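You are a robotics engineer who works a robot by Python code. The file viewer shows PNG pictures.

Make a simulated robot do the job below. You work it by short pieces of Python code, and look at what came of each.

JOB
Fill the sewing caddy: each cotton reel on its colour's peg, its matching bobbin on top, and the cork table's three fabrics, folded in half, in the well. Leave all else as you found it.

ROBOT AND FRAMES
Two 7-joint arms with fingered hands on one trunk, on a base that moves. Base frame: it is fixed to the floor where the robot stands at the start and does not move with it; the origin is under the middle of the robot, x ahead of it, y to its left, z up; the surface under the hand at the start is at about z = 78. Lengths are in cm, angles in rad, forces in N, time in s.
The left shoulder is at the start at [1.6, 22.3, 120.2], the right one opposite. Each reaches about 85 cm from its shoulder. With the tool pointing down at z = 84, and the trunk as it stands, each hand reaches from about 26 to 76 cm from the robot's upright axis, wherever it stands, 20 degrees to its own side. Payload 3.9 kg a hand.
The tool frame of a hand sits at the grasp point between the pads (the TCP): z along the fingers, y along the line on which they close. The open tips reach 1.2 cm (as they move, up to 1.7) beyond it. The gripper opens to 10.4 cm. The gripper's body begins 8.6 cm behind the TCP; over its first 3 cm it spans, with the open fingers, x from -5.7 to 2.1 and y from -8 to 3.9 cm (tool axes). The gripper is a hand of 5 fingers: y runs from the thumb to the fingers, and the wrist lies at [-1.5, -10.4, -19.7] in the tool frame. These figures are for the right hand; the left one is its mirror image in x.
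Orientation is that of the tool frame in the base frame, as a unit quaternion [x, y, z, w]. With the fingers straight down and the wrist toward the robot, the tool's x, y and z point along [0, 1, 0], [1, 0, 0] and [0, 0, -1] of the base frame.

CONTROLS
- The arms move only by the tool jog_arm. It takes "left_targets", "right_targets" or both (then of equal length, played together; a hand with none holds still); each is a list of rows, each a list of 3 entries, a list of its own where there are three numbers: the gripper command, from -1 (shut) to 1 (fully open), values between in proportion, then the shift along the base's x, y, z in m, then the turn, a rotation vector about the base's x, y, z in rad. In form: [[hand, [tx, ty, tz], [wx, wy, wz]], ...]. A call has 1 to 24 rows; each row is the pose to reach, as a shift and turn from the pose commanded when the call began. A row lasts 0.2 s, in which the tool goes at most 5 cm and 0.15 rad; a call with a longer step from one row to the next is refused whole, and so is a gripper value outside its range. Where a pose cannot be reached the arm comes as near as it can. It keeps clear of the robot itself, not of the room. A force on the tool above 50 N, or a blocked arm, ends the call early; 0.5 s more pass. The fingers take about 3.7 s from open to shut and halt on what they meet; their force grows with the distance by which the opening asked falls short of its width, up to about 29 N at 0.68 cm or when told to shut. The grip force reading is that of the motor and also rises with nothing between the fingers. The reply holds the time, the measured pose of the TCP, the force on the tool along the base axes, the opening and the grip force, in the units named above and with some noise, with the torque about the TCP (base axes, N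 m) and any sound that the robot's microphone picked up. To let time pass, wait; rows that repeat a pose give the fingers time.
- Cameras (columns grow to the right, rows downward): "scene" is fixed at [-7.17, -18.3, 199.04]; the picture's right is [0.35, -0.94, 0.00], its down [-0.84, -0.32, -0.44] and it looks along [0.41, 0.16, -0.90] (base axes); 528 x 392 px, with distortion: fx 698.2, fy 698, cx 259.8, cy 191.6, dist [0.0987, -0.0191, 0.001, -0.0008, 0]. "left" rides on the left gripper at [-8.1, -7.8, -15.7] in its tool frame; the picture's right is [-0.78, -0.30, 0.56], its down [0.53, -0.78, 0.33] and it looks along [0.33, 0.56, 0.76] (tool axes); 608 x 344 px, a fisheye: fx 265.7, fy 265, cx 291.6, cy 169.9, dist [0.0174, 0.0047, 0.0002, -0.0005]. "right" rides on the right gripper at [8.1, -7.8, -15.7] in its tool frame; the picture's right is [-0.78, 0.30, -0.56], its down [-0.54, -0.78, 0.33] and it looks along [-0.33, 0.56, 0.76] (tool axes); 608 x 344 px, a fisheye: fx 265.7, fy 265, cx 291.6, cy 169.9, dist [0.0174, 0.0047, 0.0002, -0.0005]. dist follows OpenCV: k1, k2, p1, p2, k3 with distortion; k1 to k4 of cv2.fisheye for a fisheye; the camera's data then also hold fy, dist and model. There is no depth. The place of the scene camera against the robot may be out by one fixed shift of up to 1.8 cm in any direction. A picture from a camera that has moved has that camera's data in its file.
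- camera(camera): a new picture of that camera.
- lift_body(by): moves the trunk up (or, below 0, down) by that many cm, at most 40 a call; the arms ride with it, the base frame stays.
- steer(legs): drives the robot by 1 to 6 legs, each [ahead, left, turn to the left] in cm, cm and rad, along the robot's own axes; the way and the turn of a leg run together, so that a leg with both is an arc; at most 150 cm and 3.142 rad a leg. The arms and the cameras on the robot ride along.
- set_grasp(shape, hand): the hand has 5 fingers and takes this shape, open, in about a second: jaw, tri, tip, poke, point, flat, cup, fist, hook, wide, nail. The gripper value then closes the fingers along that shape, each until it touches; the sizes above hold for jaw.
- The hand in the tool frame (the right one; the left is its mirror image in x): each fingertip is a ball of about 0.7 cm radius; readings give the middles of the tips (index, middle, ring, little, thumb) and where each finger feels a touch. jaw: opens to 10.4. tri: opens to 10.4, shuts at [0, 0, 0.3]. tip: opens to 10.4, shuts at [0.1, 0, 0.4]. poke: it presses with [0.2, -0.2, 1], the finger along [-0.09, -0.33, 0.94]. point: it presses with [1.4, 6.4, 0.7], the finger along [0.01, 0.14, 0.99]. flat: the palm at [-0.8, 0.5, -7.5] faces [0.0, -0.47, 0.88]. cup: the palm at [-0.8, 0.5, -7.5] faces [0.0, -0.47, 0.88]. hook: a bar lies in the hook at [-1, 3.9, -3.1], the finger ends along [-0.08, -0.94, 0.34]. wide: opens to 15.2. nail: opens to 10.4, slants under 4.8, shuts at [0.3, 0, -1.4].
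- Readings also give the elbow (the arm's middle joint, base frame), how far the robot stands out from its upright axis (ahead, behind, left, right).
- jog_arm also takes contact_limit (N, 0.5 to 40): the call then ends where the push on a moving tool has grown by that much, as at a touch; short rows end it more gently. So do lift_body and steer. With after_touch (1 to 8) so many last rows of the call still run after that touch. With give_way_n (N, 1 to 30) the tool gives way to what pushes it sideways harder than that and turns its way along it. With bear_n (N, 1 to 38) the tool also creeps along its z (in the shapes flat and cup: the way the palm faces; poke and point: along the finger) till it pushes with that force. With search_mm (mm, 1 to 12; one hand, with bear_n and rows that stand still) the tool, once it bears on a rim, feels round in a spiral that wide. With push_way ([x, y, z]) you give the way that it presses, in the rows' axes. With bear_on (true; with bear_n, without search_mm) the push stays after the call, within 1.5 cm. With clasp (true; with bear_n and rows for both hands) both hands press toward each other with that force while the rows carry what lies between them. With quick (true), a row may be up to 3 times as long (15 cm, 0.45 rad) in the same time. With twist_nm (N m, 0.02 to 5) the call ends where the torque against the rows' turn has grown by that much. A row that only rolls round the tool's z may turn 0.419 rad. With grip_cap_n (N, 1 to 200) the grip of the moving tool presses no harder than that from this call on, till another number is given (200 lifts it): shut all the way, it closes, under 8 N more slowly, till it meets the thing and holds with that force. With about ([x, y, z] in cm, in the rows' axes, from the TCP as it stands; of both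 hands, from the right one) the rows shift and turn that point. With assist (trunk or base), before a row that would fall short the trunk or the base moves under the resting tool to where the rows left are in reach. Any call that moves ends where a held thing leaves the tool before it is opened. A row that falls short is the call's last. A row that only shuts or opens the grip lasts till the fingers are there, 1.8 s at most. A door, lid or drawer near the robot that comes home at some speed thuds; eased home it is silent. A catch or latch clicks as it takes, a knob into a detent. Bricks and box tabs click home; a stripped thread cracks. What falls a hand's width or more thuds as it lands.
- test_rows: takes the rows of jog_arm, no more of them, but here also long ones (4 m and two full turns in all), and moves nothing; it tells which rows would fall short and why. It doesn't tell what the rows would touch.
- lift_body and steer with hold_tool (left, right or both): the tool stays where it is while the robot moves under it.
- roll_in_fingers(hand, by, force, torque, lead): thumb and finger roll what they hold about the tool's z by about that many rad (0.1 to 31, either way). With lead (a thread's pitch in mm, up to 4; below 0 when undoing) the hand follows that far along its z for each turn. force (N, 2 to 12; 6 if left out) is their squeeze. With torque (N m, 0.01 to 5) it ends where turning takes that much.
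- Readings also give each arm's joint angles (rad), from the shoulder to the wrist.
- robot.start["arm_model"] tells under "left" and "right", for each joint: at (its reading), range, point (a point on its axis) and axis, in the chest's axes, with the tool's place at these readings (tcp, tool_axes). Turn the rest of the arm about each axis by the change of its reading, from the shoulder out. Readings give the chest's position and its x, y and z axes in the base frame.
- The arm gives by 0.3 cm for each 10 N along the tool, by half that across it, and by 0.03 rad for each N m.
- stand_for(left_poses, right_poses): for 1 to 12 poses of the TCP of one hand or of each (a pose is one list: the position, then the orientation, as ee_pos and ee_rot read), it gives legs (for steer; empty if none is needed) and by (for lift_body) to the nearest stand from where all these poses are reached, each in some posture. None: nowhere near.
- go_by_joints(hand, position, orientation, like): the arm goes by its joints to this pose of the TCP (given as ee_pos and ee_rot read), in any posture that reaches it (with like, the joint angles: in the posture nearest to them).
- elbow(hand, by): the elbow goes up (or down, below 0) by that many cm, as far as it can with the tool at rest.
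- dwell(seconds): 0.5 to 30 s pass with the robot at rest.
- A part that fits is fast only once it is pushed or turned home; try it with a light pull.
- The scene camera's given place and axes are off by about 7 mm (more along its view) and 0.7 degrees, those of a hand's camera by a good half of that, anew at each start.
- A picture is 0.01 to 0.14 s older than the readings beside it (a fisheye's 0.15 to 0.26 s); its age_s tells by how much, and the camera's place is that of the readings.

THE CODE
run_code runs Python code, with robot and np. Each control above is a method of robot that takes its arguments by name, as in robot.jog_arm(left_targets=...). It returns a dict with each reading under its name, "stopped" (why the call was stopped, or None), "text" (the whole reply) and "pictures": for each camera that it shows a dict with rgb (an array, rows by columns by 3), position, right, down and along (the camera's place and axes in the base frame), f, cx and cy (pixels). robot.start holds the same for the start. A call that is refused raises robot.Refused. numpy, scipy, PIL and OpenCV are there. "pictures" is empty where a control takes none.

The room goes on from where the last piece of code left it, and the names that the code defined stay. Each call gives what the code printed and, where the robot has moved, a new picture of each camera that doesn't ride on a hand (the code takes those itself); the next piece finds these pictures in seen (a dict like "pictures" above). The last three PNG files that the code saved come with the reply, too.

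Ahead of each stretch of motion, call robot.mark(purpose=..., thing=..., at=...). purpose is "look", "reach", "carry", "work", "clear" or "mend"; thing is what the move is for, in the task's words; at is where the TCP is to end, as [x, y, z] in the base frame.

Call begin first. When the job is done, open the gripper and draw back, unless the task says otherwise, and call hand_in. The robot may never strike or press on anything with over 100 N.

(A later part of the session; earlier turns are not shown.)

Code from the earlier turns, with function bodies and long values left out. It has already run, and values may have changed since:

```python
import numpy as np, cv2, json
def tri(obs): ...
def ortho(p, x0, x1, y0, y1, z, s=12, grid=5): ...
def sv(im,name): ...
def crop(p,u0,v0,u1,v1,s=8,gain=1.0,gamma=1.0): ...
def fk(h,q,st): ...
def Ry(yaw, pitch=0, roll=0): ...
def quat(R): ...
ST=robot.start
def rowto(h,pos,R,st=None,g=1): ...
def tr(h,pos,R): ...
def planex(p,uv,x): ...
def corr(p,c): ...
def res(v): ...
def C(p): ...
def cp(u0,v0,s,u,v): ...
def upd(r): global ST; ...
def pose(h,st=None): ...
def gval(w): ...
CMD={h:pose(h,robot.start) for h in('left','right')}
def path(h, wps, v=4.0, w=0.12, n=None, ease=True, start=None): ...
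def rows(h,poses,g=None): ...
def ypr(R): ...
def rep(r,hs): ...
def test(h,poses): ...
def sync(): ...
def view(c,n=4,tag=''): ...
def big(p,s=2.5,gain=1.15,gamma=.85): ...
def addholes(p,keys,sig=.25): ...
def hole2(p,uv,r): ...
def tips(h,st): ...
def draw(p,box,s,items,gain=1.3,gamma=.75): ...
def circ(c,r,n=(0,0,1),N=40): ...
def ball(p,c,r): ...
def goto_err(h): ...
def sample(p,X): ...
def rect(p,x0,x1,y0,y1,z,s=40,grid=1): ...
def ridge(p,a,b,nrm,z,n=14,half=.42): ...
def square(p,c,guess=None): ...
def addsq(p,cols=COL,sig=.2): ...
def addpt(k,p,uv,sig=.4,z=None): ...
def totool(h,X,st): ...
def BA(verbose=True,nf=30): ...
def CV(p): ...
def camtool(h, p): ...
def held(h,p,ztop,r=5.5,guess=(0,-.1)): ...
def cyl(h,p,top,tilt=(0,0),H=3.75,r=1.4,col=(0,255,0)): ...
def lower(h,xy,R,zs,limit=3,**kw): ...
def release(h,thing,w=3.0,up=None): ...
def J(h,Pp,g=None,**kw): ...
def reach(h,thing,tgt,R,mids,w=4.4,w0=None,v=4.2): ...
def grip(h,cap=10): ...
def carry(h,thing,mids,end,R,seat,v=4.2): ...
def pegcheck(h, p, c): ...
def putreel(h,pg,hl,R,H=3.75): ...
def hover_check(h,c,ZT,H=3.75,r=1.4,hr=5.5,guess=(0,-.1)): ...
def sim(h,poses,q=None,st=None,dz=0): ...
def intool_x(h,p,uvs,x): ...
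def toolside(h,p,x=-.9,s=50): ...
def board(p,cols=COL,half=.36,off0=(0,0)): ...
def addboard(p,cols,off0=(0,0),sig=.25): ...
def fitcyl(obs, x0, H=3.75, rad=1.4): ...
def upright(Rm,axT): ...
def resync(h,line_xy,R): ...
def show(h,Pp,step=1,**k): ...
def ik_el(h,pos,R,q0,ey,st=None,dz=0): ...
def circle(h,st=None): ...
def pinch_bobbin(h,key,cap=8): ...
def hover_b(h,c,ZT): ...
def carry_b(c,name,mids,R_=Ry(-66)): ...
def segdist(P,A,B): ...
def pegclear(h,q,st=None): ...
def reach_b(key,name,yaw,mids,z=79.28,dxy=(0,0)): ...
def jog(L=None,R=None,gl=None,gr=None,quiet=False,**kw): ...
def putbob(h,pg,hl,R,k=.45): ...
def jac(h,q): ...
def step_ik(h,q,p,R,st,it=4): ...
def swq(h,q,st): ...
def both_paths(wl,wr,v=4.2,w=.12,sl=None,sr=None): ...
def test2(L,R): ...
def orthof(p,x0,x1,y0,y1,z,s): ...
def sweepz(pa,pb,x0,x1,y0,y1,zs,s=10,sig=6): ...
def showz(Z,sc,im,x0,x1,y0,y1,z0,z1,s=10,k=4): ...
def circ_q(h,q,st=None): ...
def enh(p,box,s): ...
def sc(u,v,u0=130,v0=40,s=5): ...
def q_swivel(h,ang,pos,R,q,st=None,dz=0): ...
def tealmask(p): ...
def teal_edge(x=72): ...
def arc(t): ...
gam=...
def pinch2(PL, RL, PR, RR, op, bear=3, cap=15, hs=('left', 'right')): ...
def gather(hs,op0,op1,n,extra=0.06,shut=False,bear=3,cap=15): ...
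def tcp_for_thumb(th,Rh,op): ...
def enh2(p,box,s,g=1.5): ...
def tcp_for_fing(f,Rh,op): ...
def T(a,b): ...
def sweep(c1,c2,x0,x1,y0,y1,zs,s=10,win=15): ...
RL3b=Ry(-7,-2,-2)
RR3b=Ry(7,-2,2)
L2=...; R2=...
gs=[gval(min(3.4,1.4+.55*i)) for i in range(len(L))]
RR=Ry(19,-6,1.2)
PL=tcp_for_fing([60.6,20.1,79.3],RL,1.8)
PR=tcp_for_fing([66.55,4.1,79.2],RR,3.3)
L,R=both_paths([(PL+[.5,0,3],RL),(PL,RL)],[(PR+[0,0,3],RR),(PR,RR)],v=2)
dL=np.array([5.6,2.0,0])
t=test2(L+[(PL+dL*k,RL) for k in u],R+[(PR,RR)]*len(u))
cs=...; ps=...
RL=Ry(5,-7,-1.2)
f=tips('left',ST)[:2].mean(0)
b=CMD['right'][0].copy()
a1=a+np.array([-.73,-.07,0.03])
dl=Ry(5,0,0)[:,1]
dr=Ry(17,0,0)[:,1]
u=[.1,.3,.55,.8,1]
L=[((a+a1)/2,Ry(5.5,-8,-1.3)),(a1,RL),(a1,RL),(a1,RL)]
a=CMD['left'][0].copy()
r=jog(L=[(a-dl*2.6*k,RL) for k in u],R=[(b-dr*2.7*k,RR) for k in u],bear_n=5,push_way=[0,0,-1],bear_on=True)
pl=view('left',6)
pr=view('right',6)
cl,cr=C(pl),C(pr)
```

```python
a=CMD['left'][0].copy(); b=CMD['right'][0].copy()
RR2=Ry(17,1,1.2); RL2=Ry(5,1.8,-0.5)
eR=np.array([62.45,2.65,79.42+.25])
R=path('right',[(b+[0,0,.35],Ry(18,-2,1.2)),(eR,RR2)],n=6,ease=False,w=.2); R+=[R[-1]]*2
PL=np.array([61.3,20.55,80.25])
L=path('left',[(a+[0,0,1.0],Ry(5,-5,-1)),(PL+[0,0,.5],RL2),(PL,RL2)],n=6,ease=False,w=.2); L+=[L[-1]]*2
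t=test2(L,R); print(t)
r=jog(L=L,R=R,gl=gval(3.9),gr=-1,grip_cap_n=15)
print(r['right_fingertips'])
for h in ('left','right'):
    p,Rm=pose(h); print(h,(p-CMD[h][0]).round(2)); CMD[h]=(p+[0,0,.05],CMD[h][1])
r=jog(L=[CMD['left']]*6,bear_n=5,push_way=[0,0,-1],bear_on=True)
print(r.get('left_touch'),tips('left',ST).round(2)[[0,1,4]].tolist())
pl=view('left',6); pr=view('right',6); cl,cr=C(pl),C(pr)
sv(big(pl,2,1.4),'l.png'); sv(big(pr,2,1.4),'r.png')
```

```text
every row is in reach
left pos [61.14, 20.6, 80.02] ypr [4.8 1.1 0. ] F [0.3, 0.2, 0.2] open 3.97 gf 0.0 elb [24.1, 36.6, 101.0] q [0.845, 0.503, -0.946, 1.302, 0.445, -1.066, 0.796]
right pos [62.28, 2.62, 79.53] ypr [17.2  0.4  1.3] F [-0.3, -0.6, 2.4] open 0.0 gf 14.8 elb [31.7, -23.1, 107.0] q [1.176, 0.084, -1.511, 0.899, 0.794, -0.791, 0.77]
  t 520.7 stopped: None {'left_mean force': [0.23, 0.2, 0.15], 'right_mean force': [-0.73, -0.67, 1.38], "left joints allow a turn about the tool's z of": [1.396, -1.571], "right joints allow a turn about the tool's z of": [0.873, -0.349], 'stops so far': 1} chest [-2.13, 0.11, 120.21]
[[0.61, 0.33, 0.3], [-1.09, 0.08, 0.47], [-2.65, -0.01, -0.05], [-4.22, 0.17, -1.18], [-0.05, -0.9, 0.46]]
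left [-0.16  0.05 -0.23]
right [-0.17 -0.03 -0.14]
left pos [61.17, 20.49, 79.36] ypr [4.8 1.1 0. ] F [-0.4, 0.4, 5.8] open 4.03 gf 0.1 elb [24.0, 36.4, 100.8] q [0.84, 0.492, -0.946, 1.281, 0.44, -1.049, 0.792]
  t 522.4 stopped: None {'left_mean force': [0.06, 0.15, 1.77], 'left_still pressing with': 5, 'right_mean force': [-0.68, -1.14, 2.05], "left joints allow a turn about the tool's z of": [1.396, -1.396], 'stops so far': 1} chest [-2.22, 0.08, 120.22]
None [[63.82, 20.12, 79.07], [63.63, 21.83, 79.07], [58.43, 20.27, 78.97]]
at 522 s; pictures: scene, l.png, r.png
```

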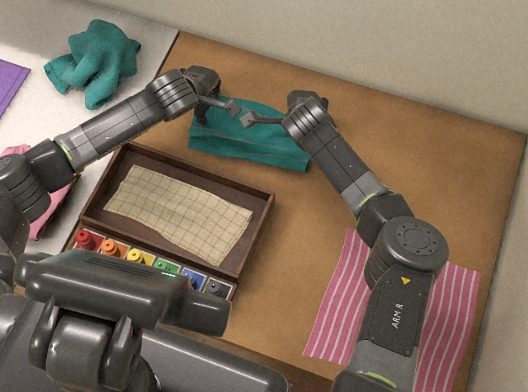

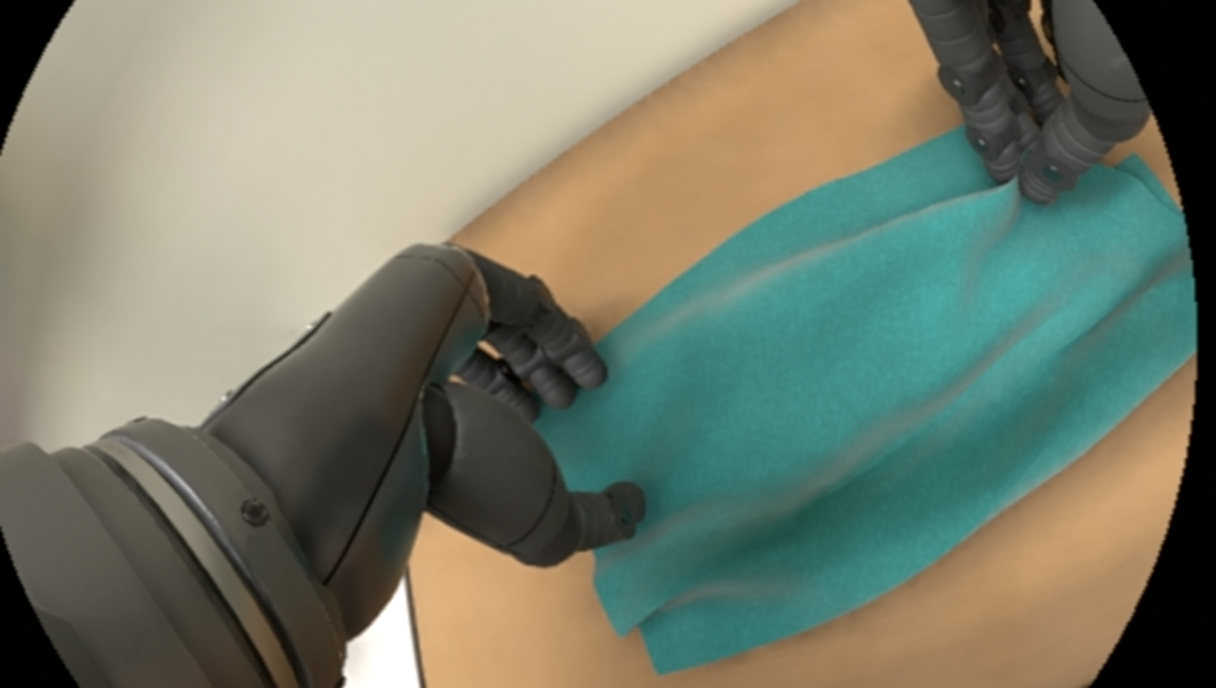

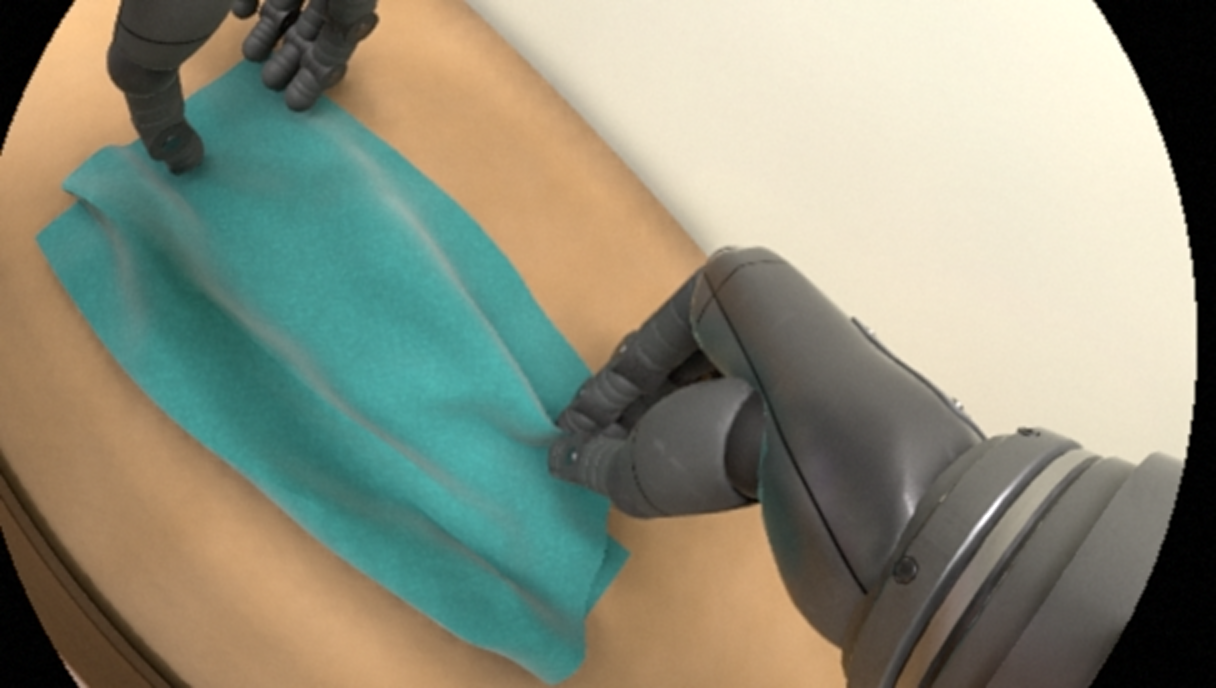

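```python
a=CMD['left'][0].copy(); RL2=Ry(5,-0.6,-0.3)
L=[(a+[0,0,-.07],RL2)]*4
r=jog(L=L,gl=[gval(3.9),gval(3.9),-1,-1],grip_cap_n=15); print(r['left_fingertips'])
pr0=view('right',4); sv(crop(pr0,10,10,210,160,5,1.4,.9),'s.png')
if r['left_gripper_force']>10 and not r['stopped']:
    a=CMD['left'][0].copy(); b=CMD['right'][0].copy()
    L,R=both_paths([(a+[0,.1,5],Ry(2,0,-1.5))],[(b+[-.3,-.2,4.7],Ry(13,0,1.5))],v=1.1)
    r=jog(L=L,R=R)
    for h in ('left','right'): print(h,r[h+'_fingertips'],(pose(h)[0]-CMD[h][0]).round(2))
pl=view('left',6); pr=view('right',6); cl,cr=C(pl),C(pr)
sv(big(pl,2,1.4),'l.png'); sv(big(pr,2,1.4),'r.png')
```

```text
left pos [61.18, 20.57, 79.27] ypr [ 4.9 -0.2 -0.5] F [0.0, 1.0, 5.5] open 0.0 gf 15.0 elb [24.2, 36.2, 100.9] q [0.846, 0.489, -0.942, 1.262, 0.469, -1.054, 0.775]
  t 525.8 stopped: None {'left_mean force': [0.4, 0.16, 4.78], 'right_mean force': [-0.63, -1.1, 2.04], "left joints allow a turn about the tool's z of": [1.396, -1.396], 'stops so far': 1} chest [-2.18, 0.08, 120.21]
[[-0.66, 0.07, 0.37], [0.96, -0.05, 0.28], [2.7, -0.06, 0.14], [4.26, 0.22, -1.29], [-0.12, -0.99, 0.23]]
left pos [61.18, 20.71, 83.97] ypr [ 2.2  0.3 -1.5] F [-0.1, -0.1, 0.1] open 0.0 gf 15.5 elb [24.4, 37.8, 102.3] q [0.885, 0.539, -0.908, 1.368, 0.548, -1.127, 0.714]
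right pos [61.93, 2.37, 84.06] ypr [13.  -0.4  1.4] F [-0.8, -1.1, 0.1] open 0.0 gf 14.7 elb [32.4, -24.5, 108.8] q [1.232, 0.127, -1.473, 1.033, 0.773, -0.949, 0.874]
  t 528.1 stopped: None {"left joints allow a turn about the tool's z of": [1.396, -1.571], "right joints allow a turn about the tool's z of": [1.047, -1.047], 'stops so far': 1} chest [-2.1, 0.12, 120.21]
left [[-0.25, 0.19, 0.37], [0.98, -0.17, 0.26], [2.7, -0.06, 0.14], [4.26, 0.22, -1.29], [0.03, -1.0, 0.17]] [ 0.01  0.12 -0.32]
right [[0.27, 0.48, 0.41], [-1.12, 0.14, 0.38], [-2.65, -0.01, -0.05], [-4.22, 0.17, -1.18], [-0.02, -0.78, 0.44]] [-0.05 -0.05 -0.22]
at 535 s; pictures: scene, s.png, l.png, r.png
```

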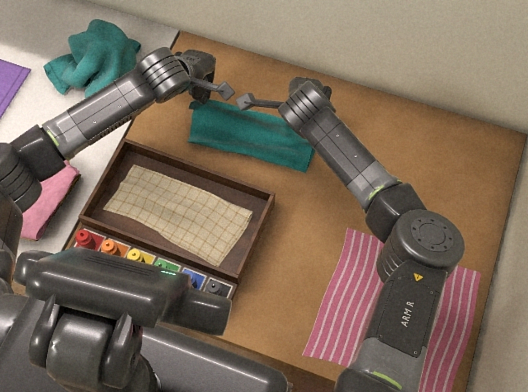

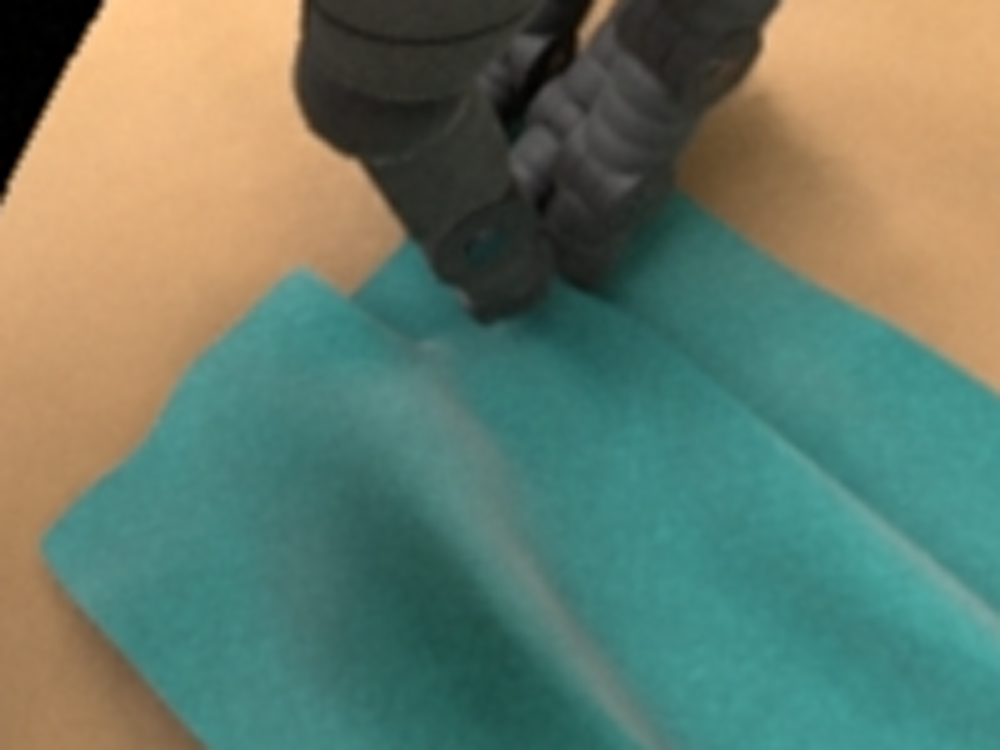

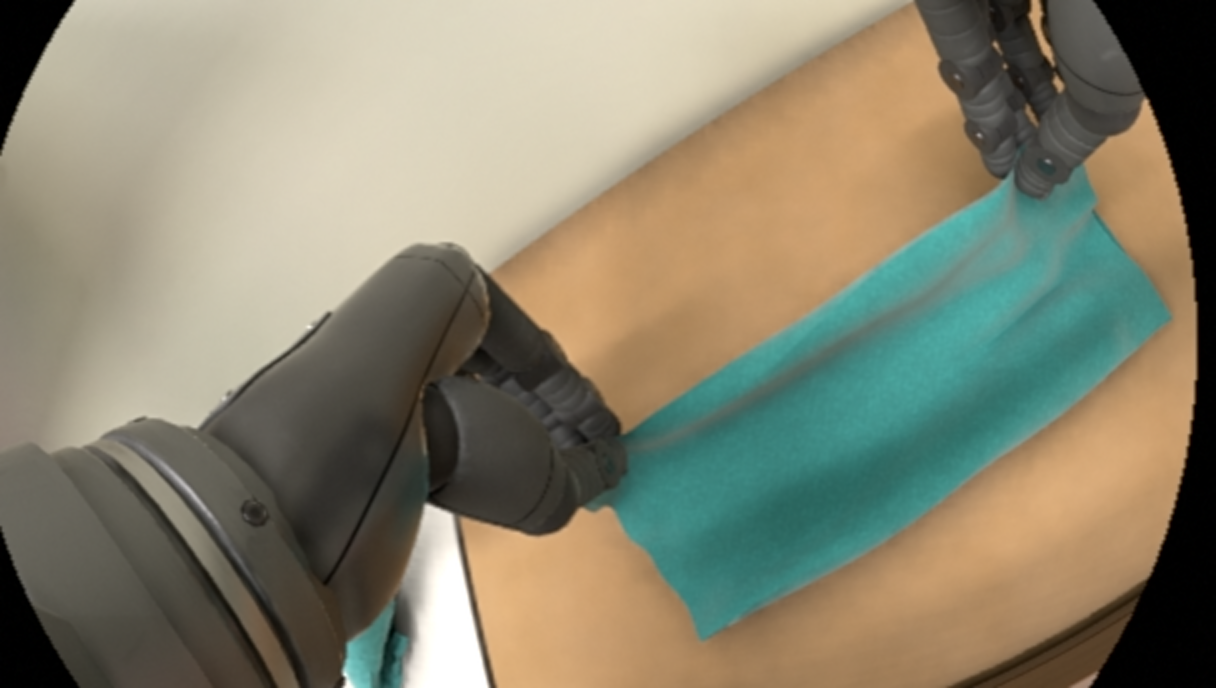

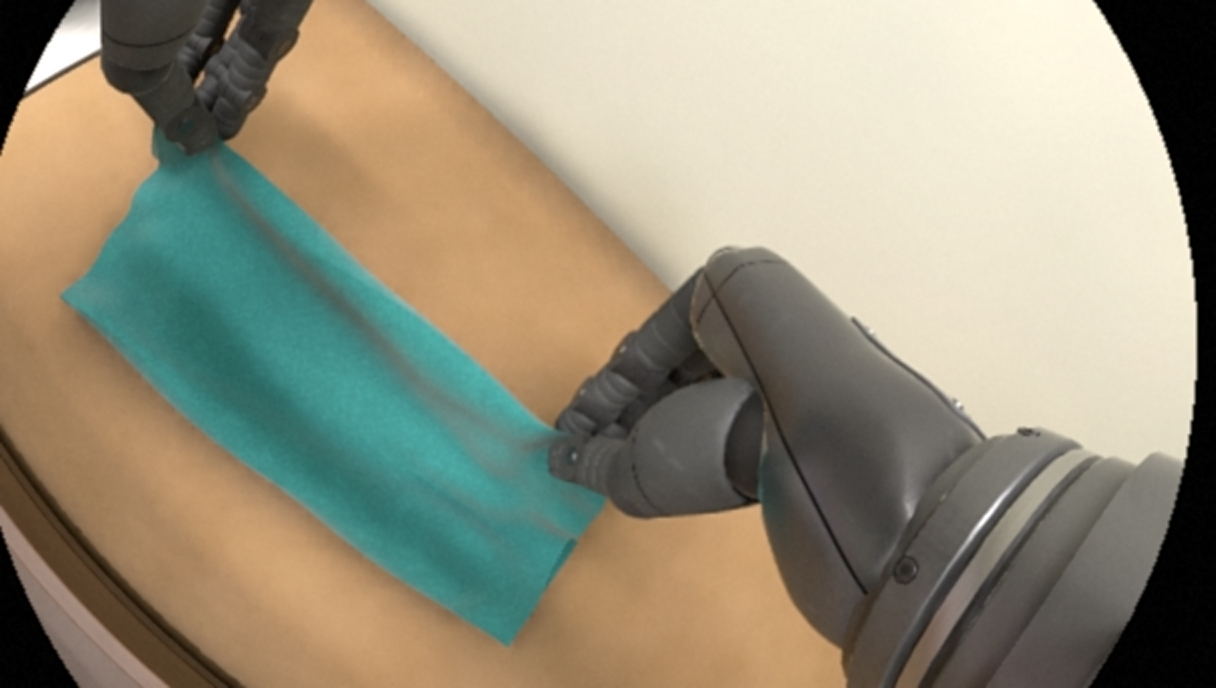

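```python
for h in ('left','right'):
    p,Rm=pose(h); CMD[h]=(p+[0,0,.08],CMD[h][1])
RL3=Ry(-6,0,-2); RR3=Ry(6,0,2)
wl=[((59.5,21.5,92),Ry(-2,0,-2)),((57,23.5,101),RL3),((53,26,106.5),RL3)]
wr=[((59.7,3.0,92),Ry(9,0,2)),((57,5,101),RR3),((53,7.5,106.5),RR3)]
L,R=both_paths(wl,wr,v=2.8); t=test2(L,R); print(len(L),t); s=show('right',R,3); print([circ_q('right',a[2])[0] for a in s])
prof=[(46,106.5),(44.5,103),(43,100),(38,95.5),(33,91),(33,89),(37,86),(43,83.5)]
L2,R2=both_paths([((x,26,z),Ry(-5,-3,-2)) for x,z in prof],[((x,7.5,z),RR3) for x,z in prof],v=4.5,sl=L[-1],sr=R[-1]); L0,R0=both_paths(wl,wr,v=4.8)
print(len(L0+L2),test2(L0+L2,R0+R2)); s2=sim('right',R2,q=s[-1][2]); print([circ_q('right',a[2])[0] for a in s2])
if 'every row' in t and min(circ_q('right',a[2])[0] for a in s)>-30:
    robot.mark(purpose='carry',thing='teal fabric',at=[53,26,106.5])
    r=jog(L=L,R=R)
    pl=view('left',6); pr=view('right',6); cl,cr=C(pl),C(pr); ps=view('scene',8); cs=C(ps)
    sv(big(pl,2,1.4),'l.png'); sv(big(pr,2,1.4),'r.png'); sv(crop(ps,90,10,330,210,5,1.4,.9),'s.png')
```

```text
10 every row is in reach
every row is in reach err 0.0 min y -26.3 min z 109.3 [[33.0, -25.0, 109.0], [33.0, -26.0, 113.0], [34.0, -25.0, 117.0], [35.0, -24.0, 119.0]] [ 1.55  0.12 -1.32  1.48  0.9  -1.55  1.19]
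[np.float64(-25.1), np.float64(-25.8), np.float64(-26.3), np.float64(-26.5), np.float64(-26.4), np.float64(-26.2), np.float64(-25.9), np.float64(-25.5), np.float64(-25.0), np.float64(-24.8)]
18 every row is in reach
[np.float64(-25.4), np.float64(-26.0), np.float64(-26.1), np.float64(-26.0), np.float64(-25.7), np.float64(-25.1), np.float64(-24.4), np.float64(-25.1), np.float64(-25.9), np.float64(-26.0), np.float64(-25.9)]
left pos [52.96, 25.98, 106.47] ypr [-5.8  0.4 -2.1] F [0.0, 0.1, 0.2] open 0.0 gf 14.9 elb [22.3, 46.1, 111.1] q [1.108, 0.85, -0.703, 1.824, 0.988, -1.552, 0.586]
right pos [53.04, 7.5, 106.36] ypr [ 6.3 -0.3  1.9] F [-0.8, -0.7, -0.2] open 0.0 gf 14.8 elb [34.4, -24.3, 119.7] q [1.559, 0.122, -1.34, 1.482, 0.925, -1.532, 1.196]
  t 542.6 stopped: None {"left joints allow a turn about the tool's z of": [2.269, -2.793], "right joints allow a turn about the tool's z of": [1.396, -2.094], 'stops so far': 1} chest [-2.16, 0.17, 120.32]
at 554 s; pictures: scene, l.png, r.png, s.png
```

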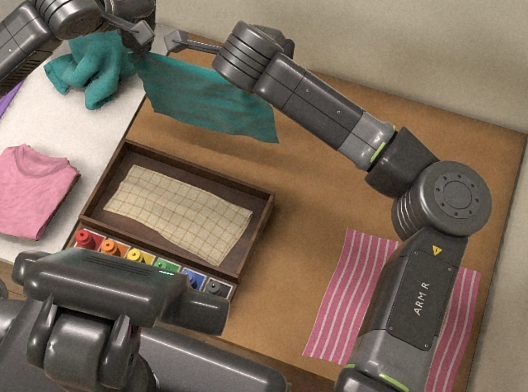

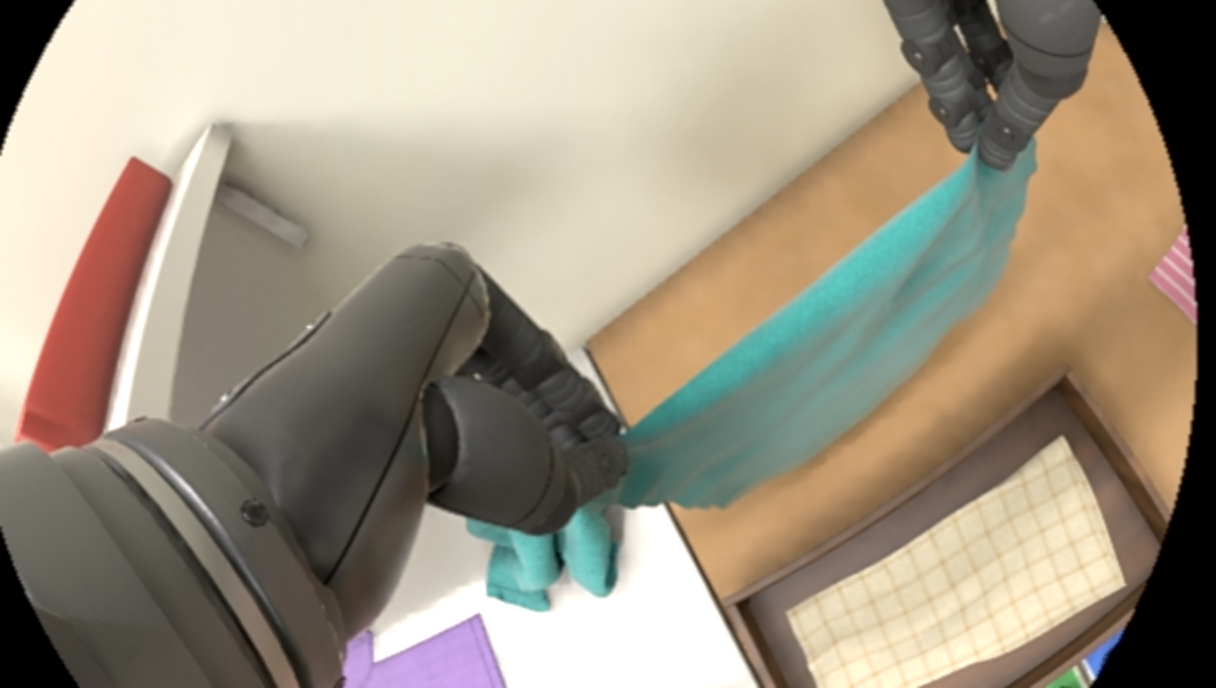

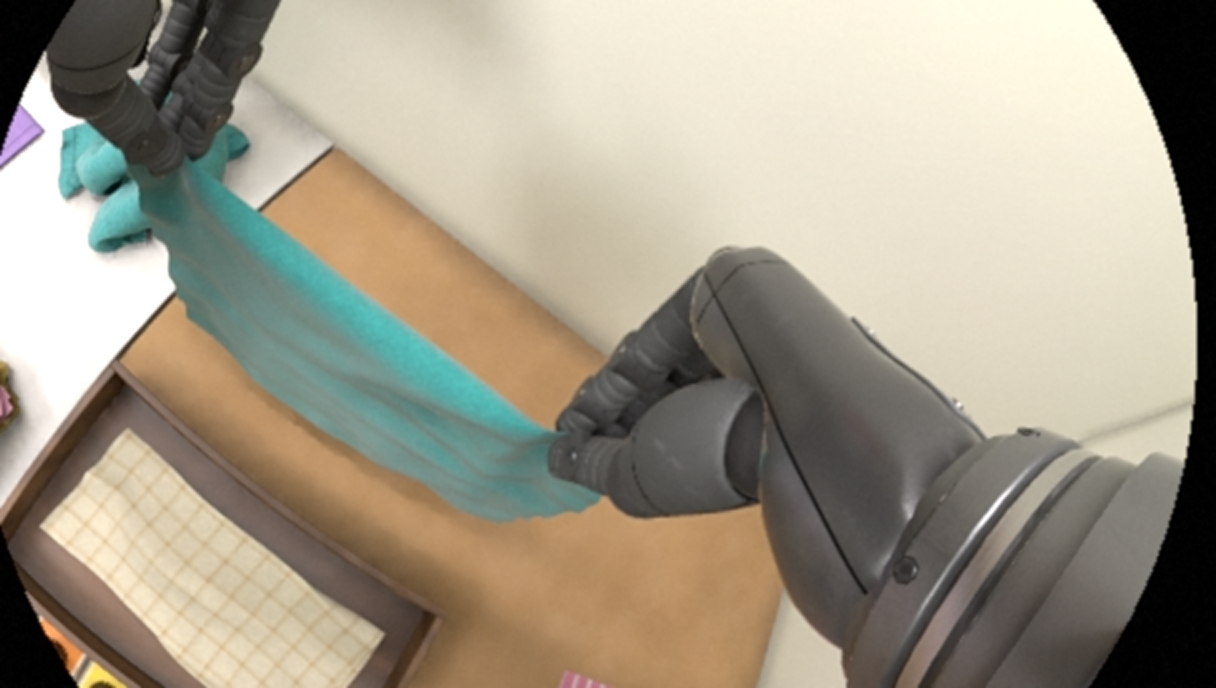

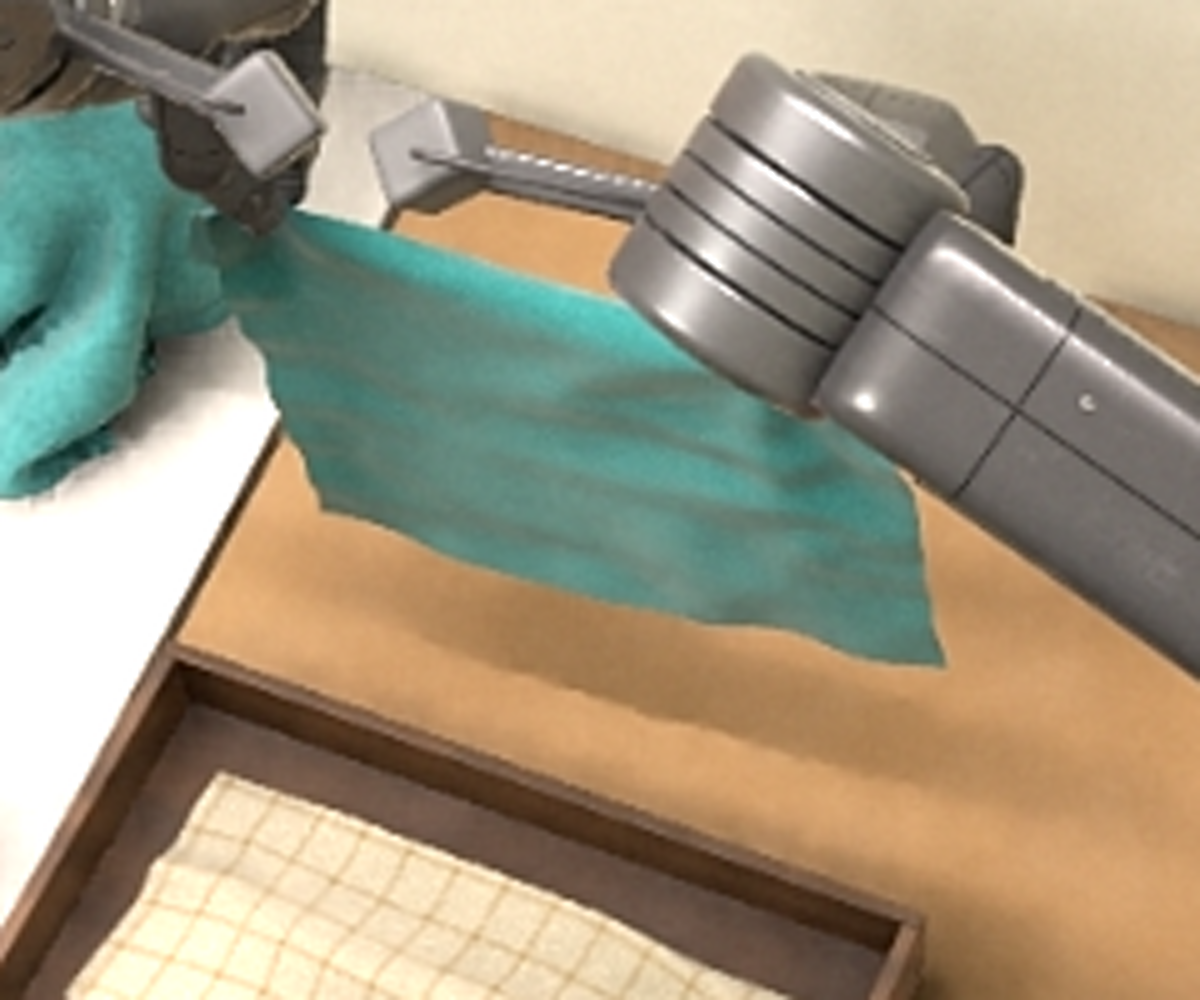

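```python
print('BL',tri([(cl,(724/2,507/2)),(cr,(187/2,317/2)),(cs,cp(90,10,5,322,511))]))
print('BR',tri([(cr,(500/2,522/2)),(cs,cp(90,10,5,946,666))]))
print('cream',tri([(cl,(787/2,612/2)),(cr,(127/2,429/2))]),tri([(cl,(1062/2,436/2)),(cr,(385/2,636/2))]))
print('far wall top',tri([(cl,(1066/2,371/2)),(cr,(443/2,618/2))]),tri([(cl,(722/2,602/2)),(cr,(116/2,360/2))]))
sv(gam(ortho(cs,26,50,-1,35,80,28,2)),'s.png')
```

```text
BL (array([52.26679323, 27.33698509, 87.43348357]), [array([0.2, 1.2]), array([2.8, 1.4]), array([-1.7, -1. ])])
BR (array([53.16436062,  2.65810219, 88.91087826]), [array([ 0.2, -0.1]), array([-0.1,  0.1])])
cream (array([44.03454666, 28.7845946 , 79.2519035 ]), [array([0.2, 0.3]), array([ 0.2, -0.3])]) (array([42.42197673,  3.28185259, 78.53638245]), [array([0.4, 0.4]), array([ 0.2, -0.5])])
far wall top (array([45.98794786,  0.20878459, 80.07942275]), [array([0.3, 0.3]), array([ 0.2, -0.4])]) (array([47.39975144, 32.94427366, 79.74028874]), [array([0., 0.]), array([ 0., -0.])])
at 554 s; pictures: s.png
```

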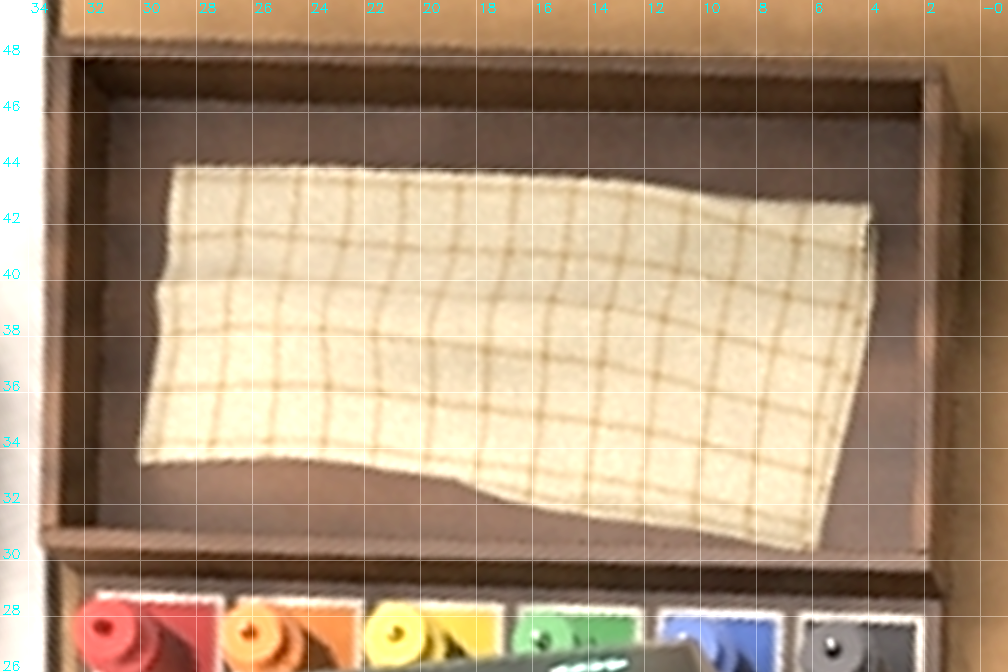

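```python
prof=[(51,102,22.5),(50.3,98.3,19.5),(52,95.3,19),(57,90,19),(63,84.6,19),(68.6,81.0,19)]
RL4=Ry(-6,6,-2); RR4=Ry(6,8,2)
wl=[((x,y,z),RL3 if i<3 else RL4) for i,(x,z,y) in enumerate(prof)]; wr=[((x-.6*(i>3),y-18.5,z),RR3 if i<3 else RR4) for i,(x,z,y) in enumerate(prof)]
L,R=both_paths(wl,wr,v=2.2); t=test2(L,R); print(len(L),t); s=show('right',R,3); print([circ_q('right',a[2])[0] for a in s])
```

```text
18 every row is in reach
every row is in reach err 0.0 min y -31.6 min z 107.8 [[34.0, -25.0, 119.0], [33.0, -29.0, 116.0], [32.0, -32.0, 114.0], [32.0, -31.0, 111.0], [32.0, -29.0, 109.0], [32.0, -24.0, 108.0]] [ 1.2   0.01 -1.53  0.69  0.65 -0.7   0.99]
[np.float64(-25.6), np.float64(-27.0), np.float64(-28.3), np.float64(-29.8), np.float64(-31.2), np.float64(-31.9), np.float64(-31.8), np.float64(-31.5), np.float64(-31.3), np.float64(-31.0), np.float64(-30.4), np.float64(-29.6), np.float64(-28.6), np.float64(-27.4), np.float64(-25.9), np.float64(-24.1), np.float64(-21.8), np.float64(-20.5)]
at 559 s; pictures: scene
```

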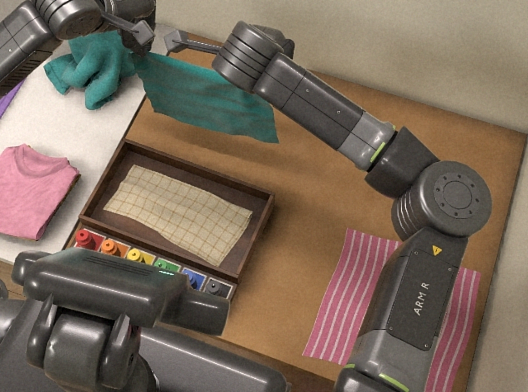

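```python
prof=[(51,102,24.8),(50.3,98.3,24),(52,95.3,24),(57,90,24),(63,84.6,24),(68.6,81.0,24)]
wl=[((x,y,z),RL3 if i<3 else RL4) for i,(x,z,y) in enumerate(prof)]; wr=[((x-.6*(i>3),y-18.5,z),RR3 if i<3 else RR4) for i,(x,z,y) in enumerate(prof)]
L,R=both_paths(wl,wr,v=2.2); t=test2(L,R); print(len(L),t); s=show('right',R,3); m=min(circ_q('right',a[2])[0] for a in s); print(m)
if 'every row' in t and m>-30:
    robot.mark(purpose='mend',thing='teal fabric',at=[68.6,24,81])
    r=jog(L=L,R=R)
    pl=view('left',6); pr=view('right',6); cl,cr=C(pl),C(pr); ps=view('scene',8); cs=C(ps)
    for c,n in ((cl,'l'),(cr,'r'),(cs,'s')): sv(gam(ortho(c,47,77,-4,32,78.2,28,2)),n+'.png')
```

```text
17 every row is in reach
every row is in reach err 0.0 min y -27.2 min z 108.3 [[34.0, -25.0, 119.0], [34.0, -27.0, 116.0], [33.0, -27.0, 113.0], [33.0, -26.0, 111.0], [33.0, -23.0, 109.0], [32.0, -16.0, 108.0]] [ 1.2  -0.19 -1.53  0.43  0.69 -0.65  0.93]
-27.4
left pos [68.53, 23.98, 80.98] ypr [-6.1  6.1 -2.1] F [0.4, 0.0, 0.3] open 0.0 gf 15.1 elb [26.9, 34.7, 103.2] q [0.962, 0.433, -0.881, 0.904, 0.749, -0.749, 0.269]
right pos [68.08, 5.53, 80.9] ypr [6.2 7.4 2. ] F [-1.3, -0.5, 0.4] open 0.0 gf 15.0 elb [31.1, -14.1, 108.3] q [1.206, -0.19, -1.501, 0.431, 0.691, -0.66, 0.906]
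  t 567.3 stopped: None {"left joints allow a turn about the tool's z of": [0.524, -1.222], "right joints allow a turn about the tool's z of": [0.175, -0.175], 'stops so far': 1} chest [-2.07, 0.17, 120.16]
at 568 s; pictures: scene, l.png, r.png, s.png
```

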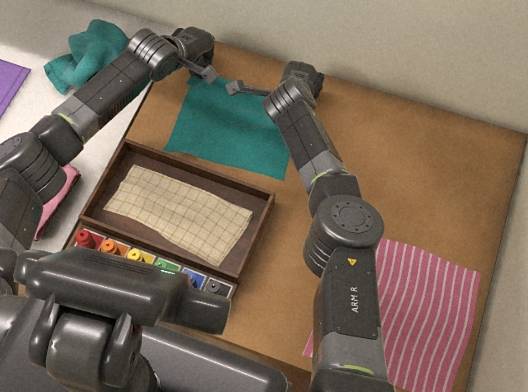

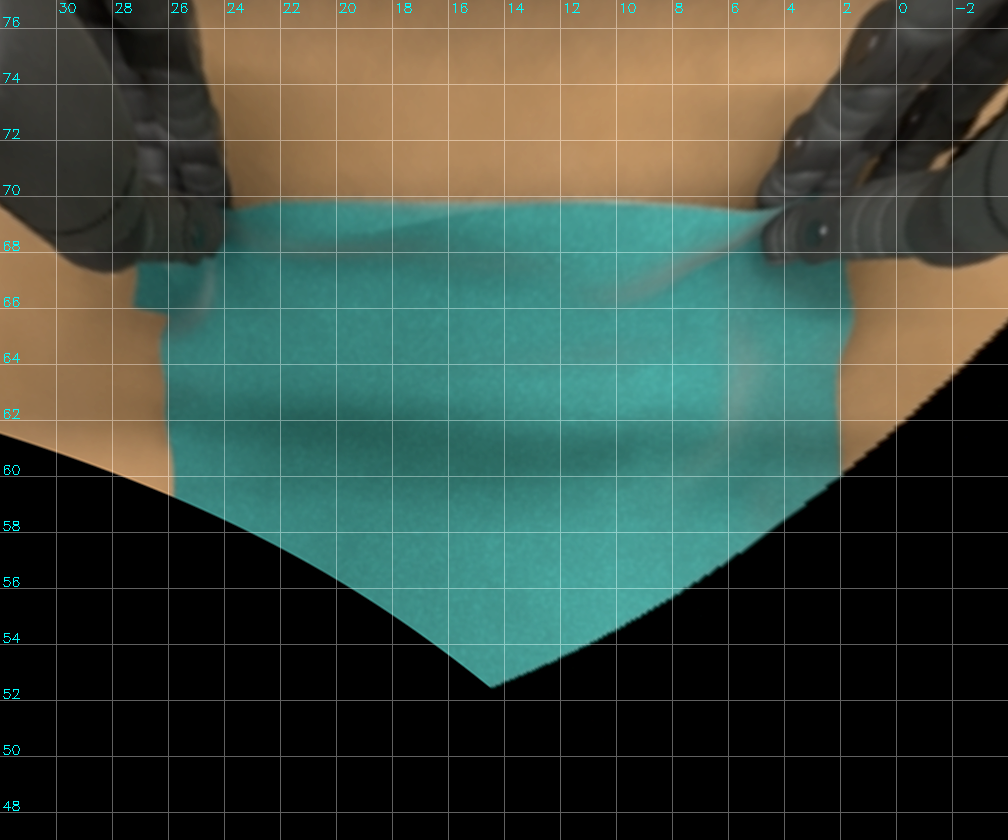

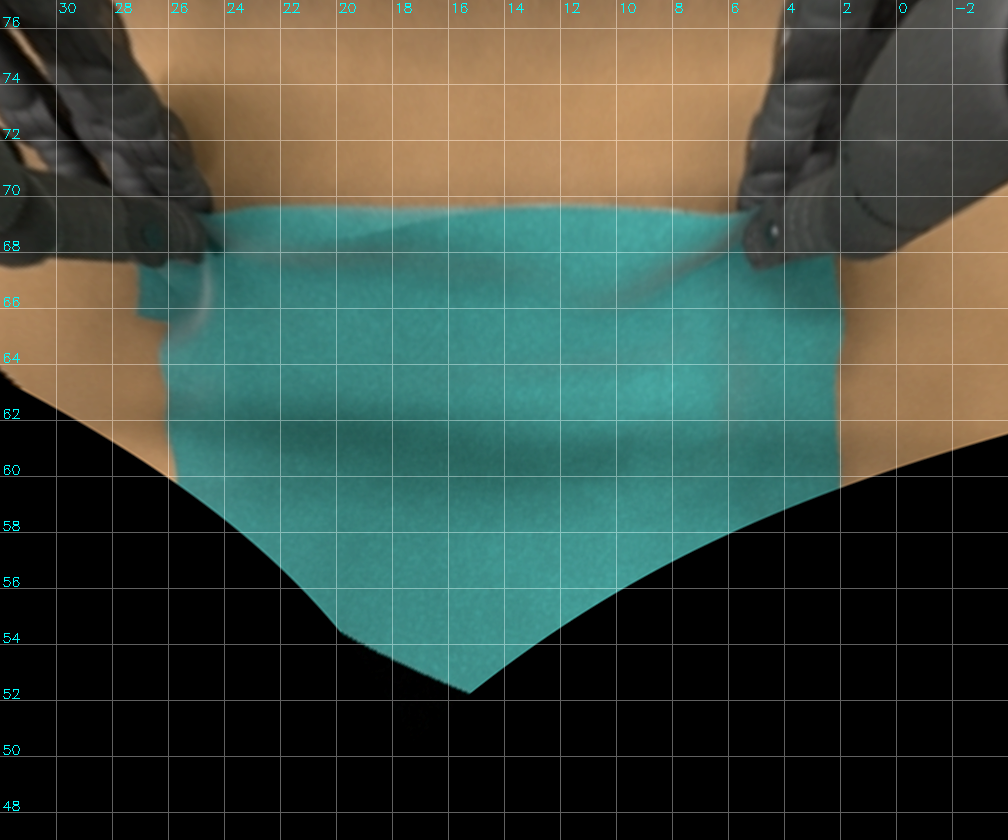

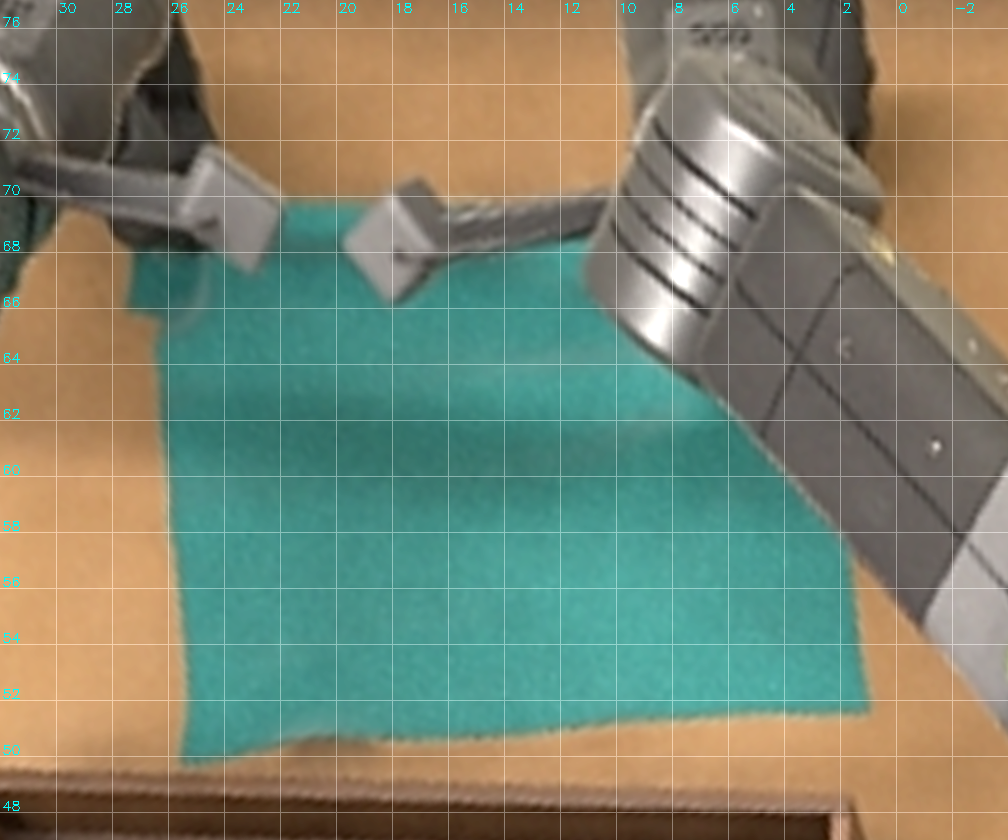

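```python
a,b=CMD['left'][0].copy(),CMD['right'][0].copy()
RL=Ry(-2,0.3,-0.5); RR=Ry(9,0.3,0.5)
L=[(a,RL4),(a+[.1,0,.2],RL4),(a+[.2,0,.7],RL4),(a+[.3,0,1.6],RL4)]; R=[(b,RR4),(b+[0,0,.2],RR4),(b+[.1,0,.7],RR4),(b+[.2,0,1.6],RR4)]
L2,R2=both_paths([(a+[0,0,3.6],RL4),((65,23.5,85.3),Ry(-4,3,-1)),((62.7,23.2,84),RL)],[(b+[0,0,3.6],RR4),((65.7,5.4,85.3),Ry(8,3,1)),((64,5.3,84),RR)],v=1.8,sl=L[-1],sr=R[-1])
L+=L2;R+=R2; t=test2(L+[(np.array([62.7,23.2,79.2]),RL)],R+[(np.array([64,5.3,79.2]),RR)]); print(t,len(L))
gs=[gval(min(4.0,1.4+.55*i)) for i in range(len(L))]
if 'every row' in t:
    robot.mark(purpose='reach',thing='teal fabric',at=[62.7,23.2,79.3])
    r=jog(L=L,R=R,gl=gs,gr=gs)
    pl=view('left',6); pr=view('right',6); cl,cr=C(pl),C(pr); ps=view('scene',8); cs=C(ps)
    for c,n in ((cl,'l'),(cr,'r'),(cs,'s')): sv(gam(ortho(c,47,77,-4,32,78.2,28,2)),n+'.png')
```

```text
every row is in reach 10
left pos [62.67, 23.19, 83.91] ypr [-1.8  0.8 -0.6] F [0.2, 0.3, 0.2] open 3.97 gf 0.0 elb [24.6, 38.4, 103.1] q [0.911, 0.562, -0.904, 1.286, 0.634, -1.045, 0.562]
right pos [64.05, 5.26, 83.94] ypr [ 9.1 -0.   0.4] F [-0.9, -0.9, 0.3] open 3.91 gf 0.1 elb [32.6, -19.0, 109.9] q [1.269, -0.04, -1.518, 0.787, 0.801, -0.918, 0.895]
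  t 571.3 stopped: None {"left joints allow a turn about the tool's z of": [1.222, -1.571], "right joints allow a turn about the tool's z of": [0.524, -0.698], 'stops so far': 1} chest [-2.08, 0.16, 120.16]
at 571 s; pictures: scene, l.png, r.png, s.png
```

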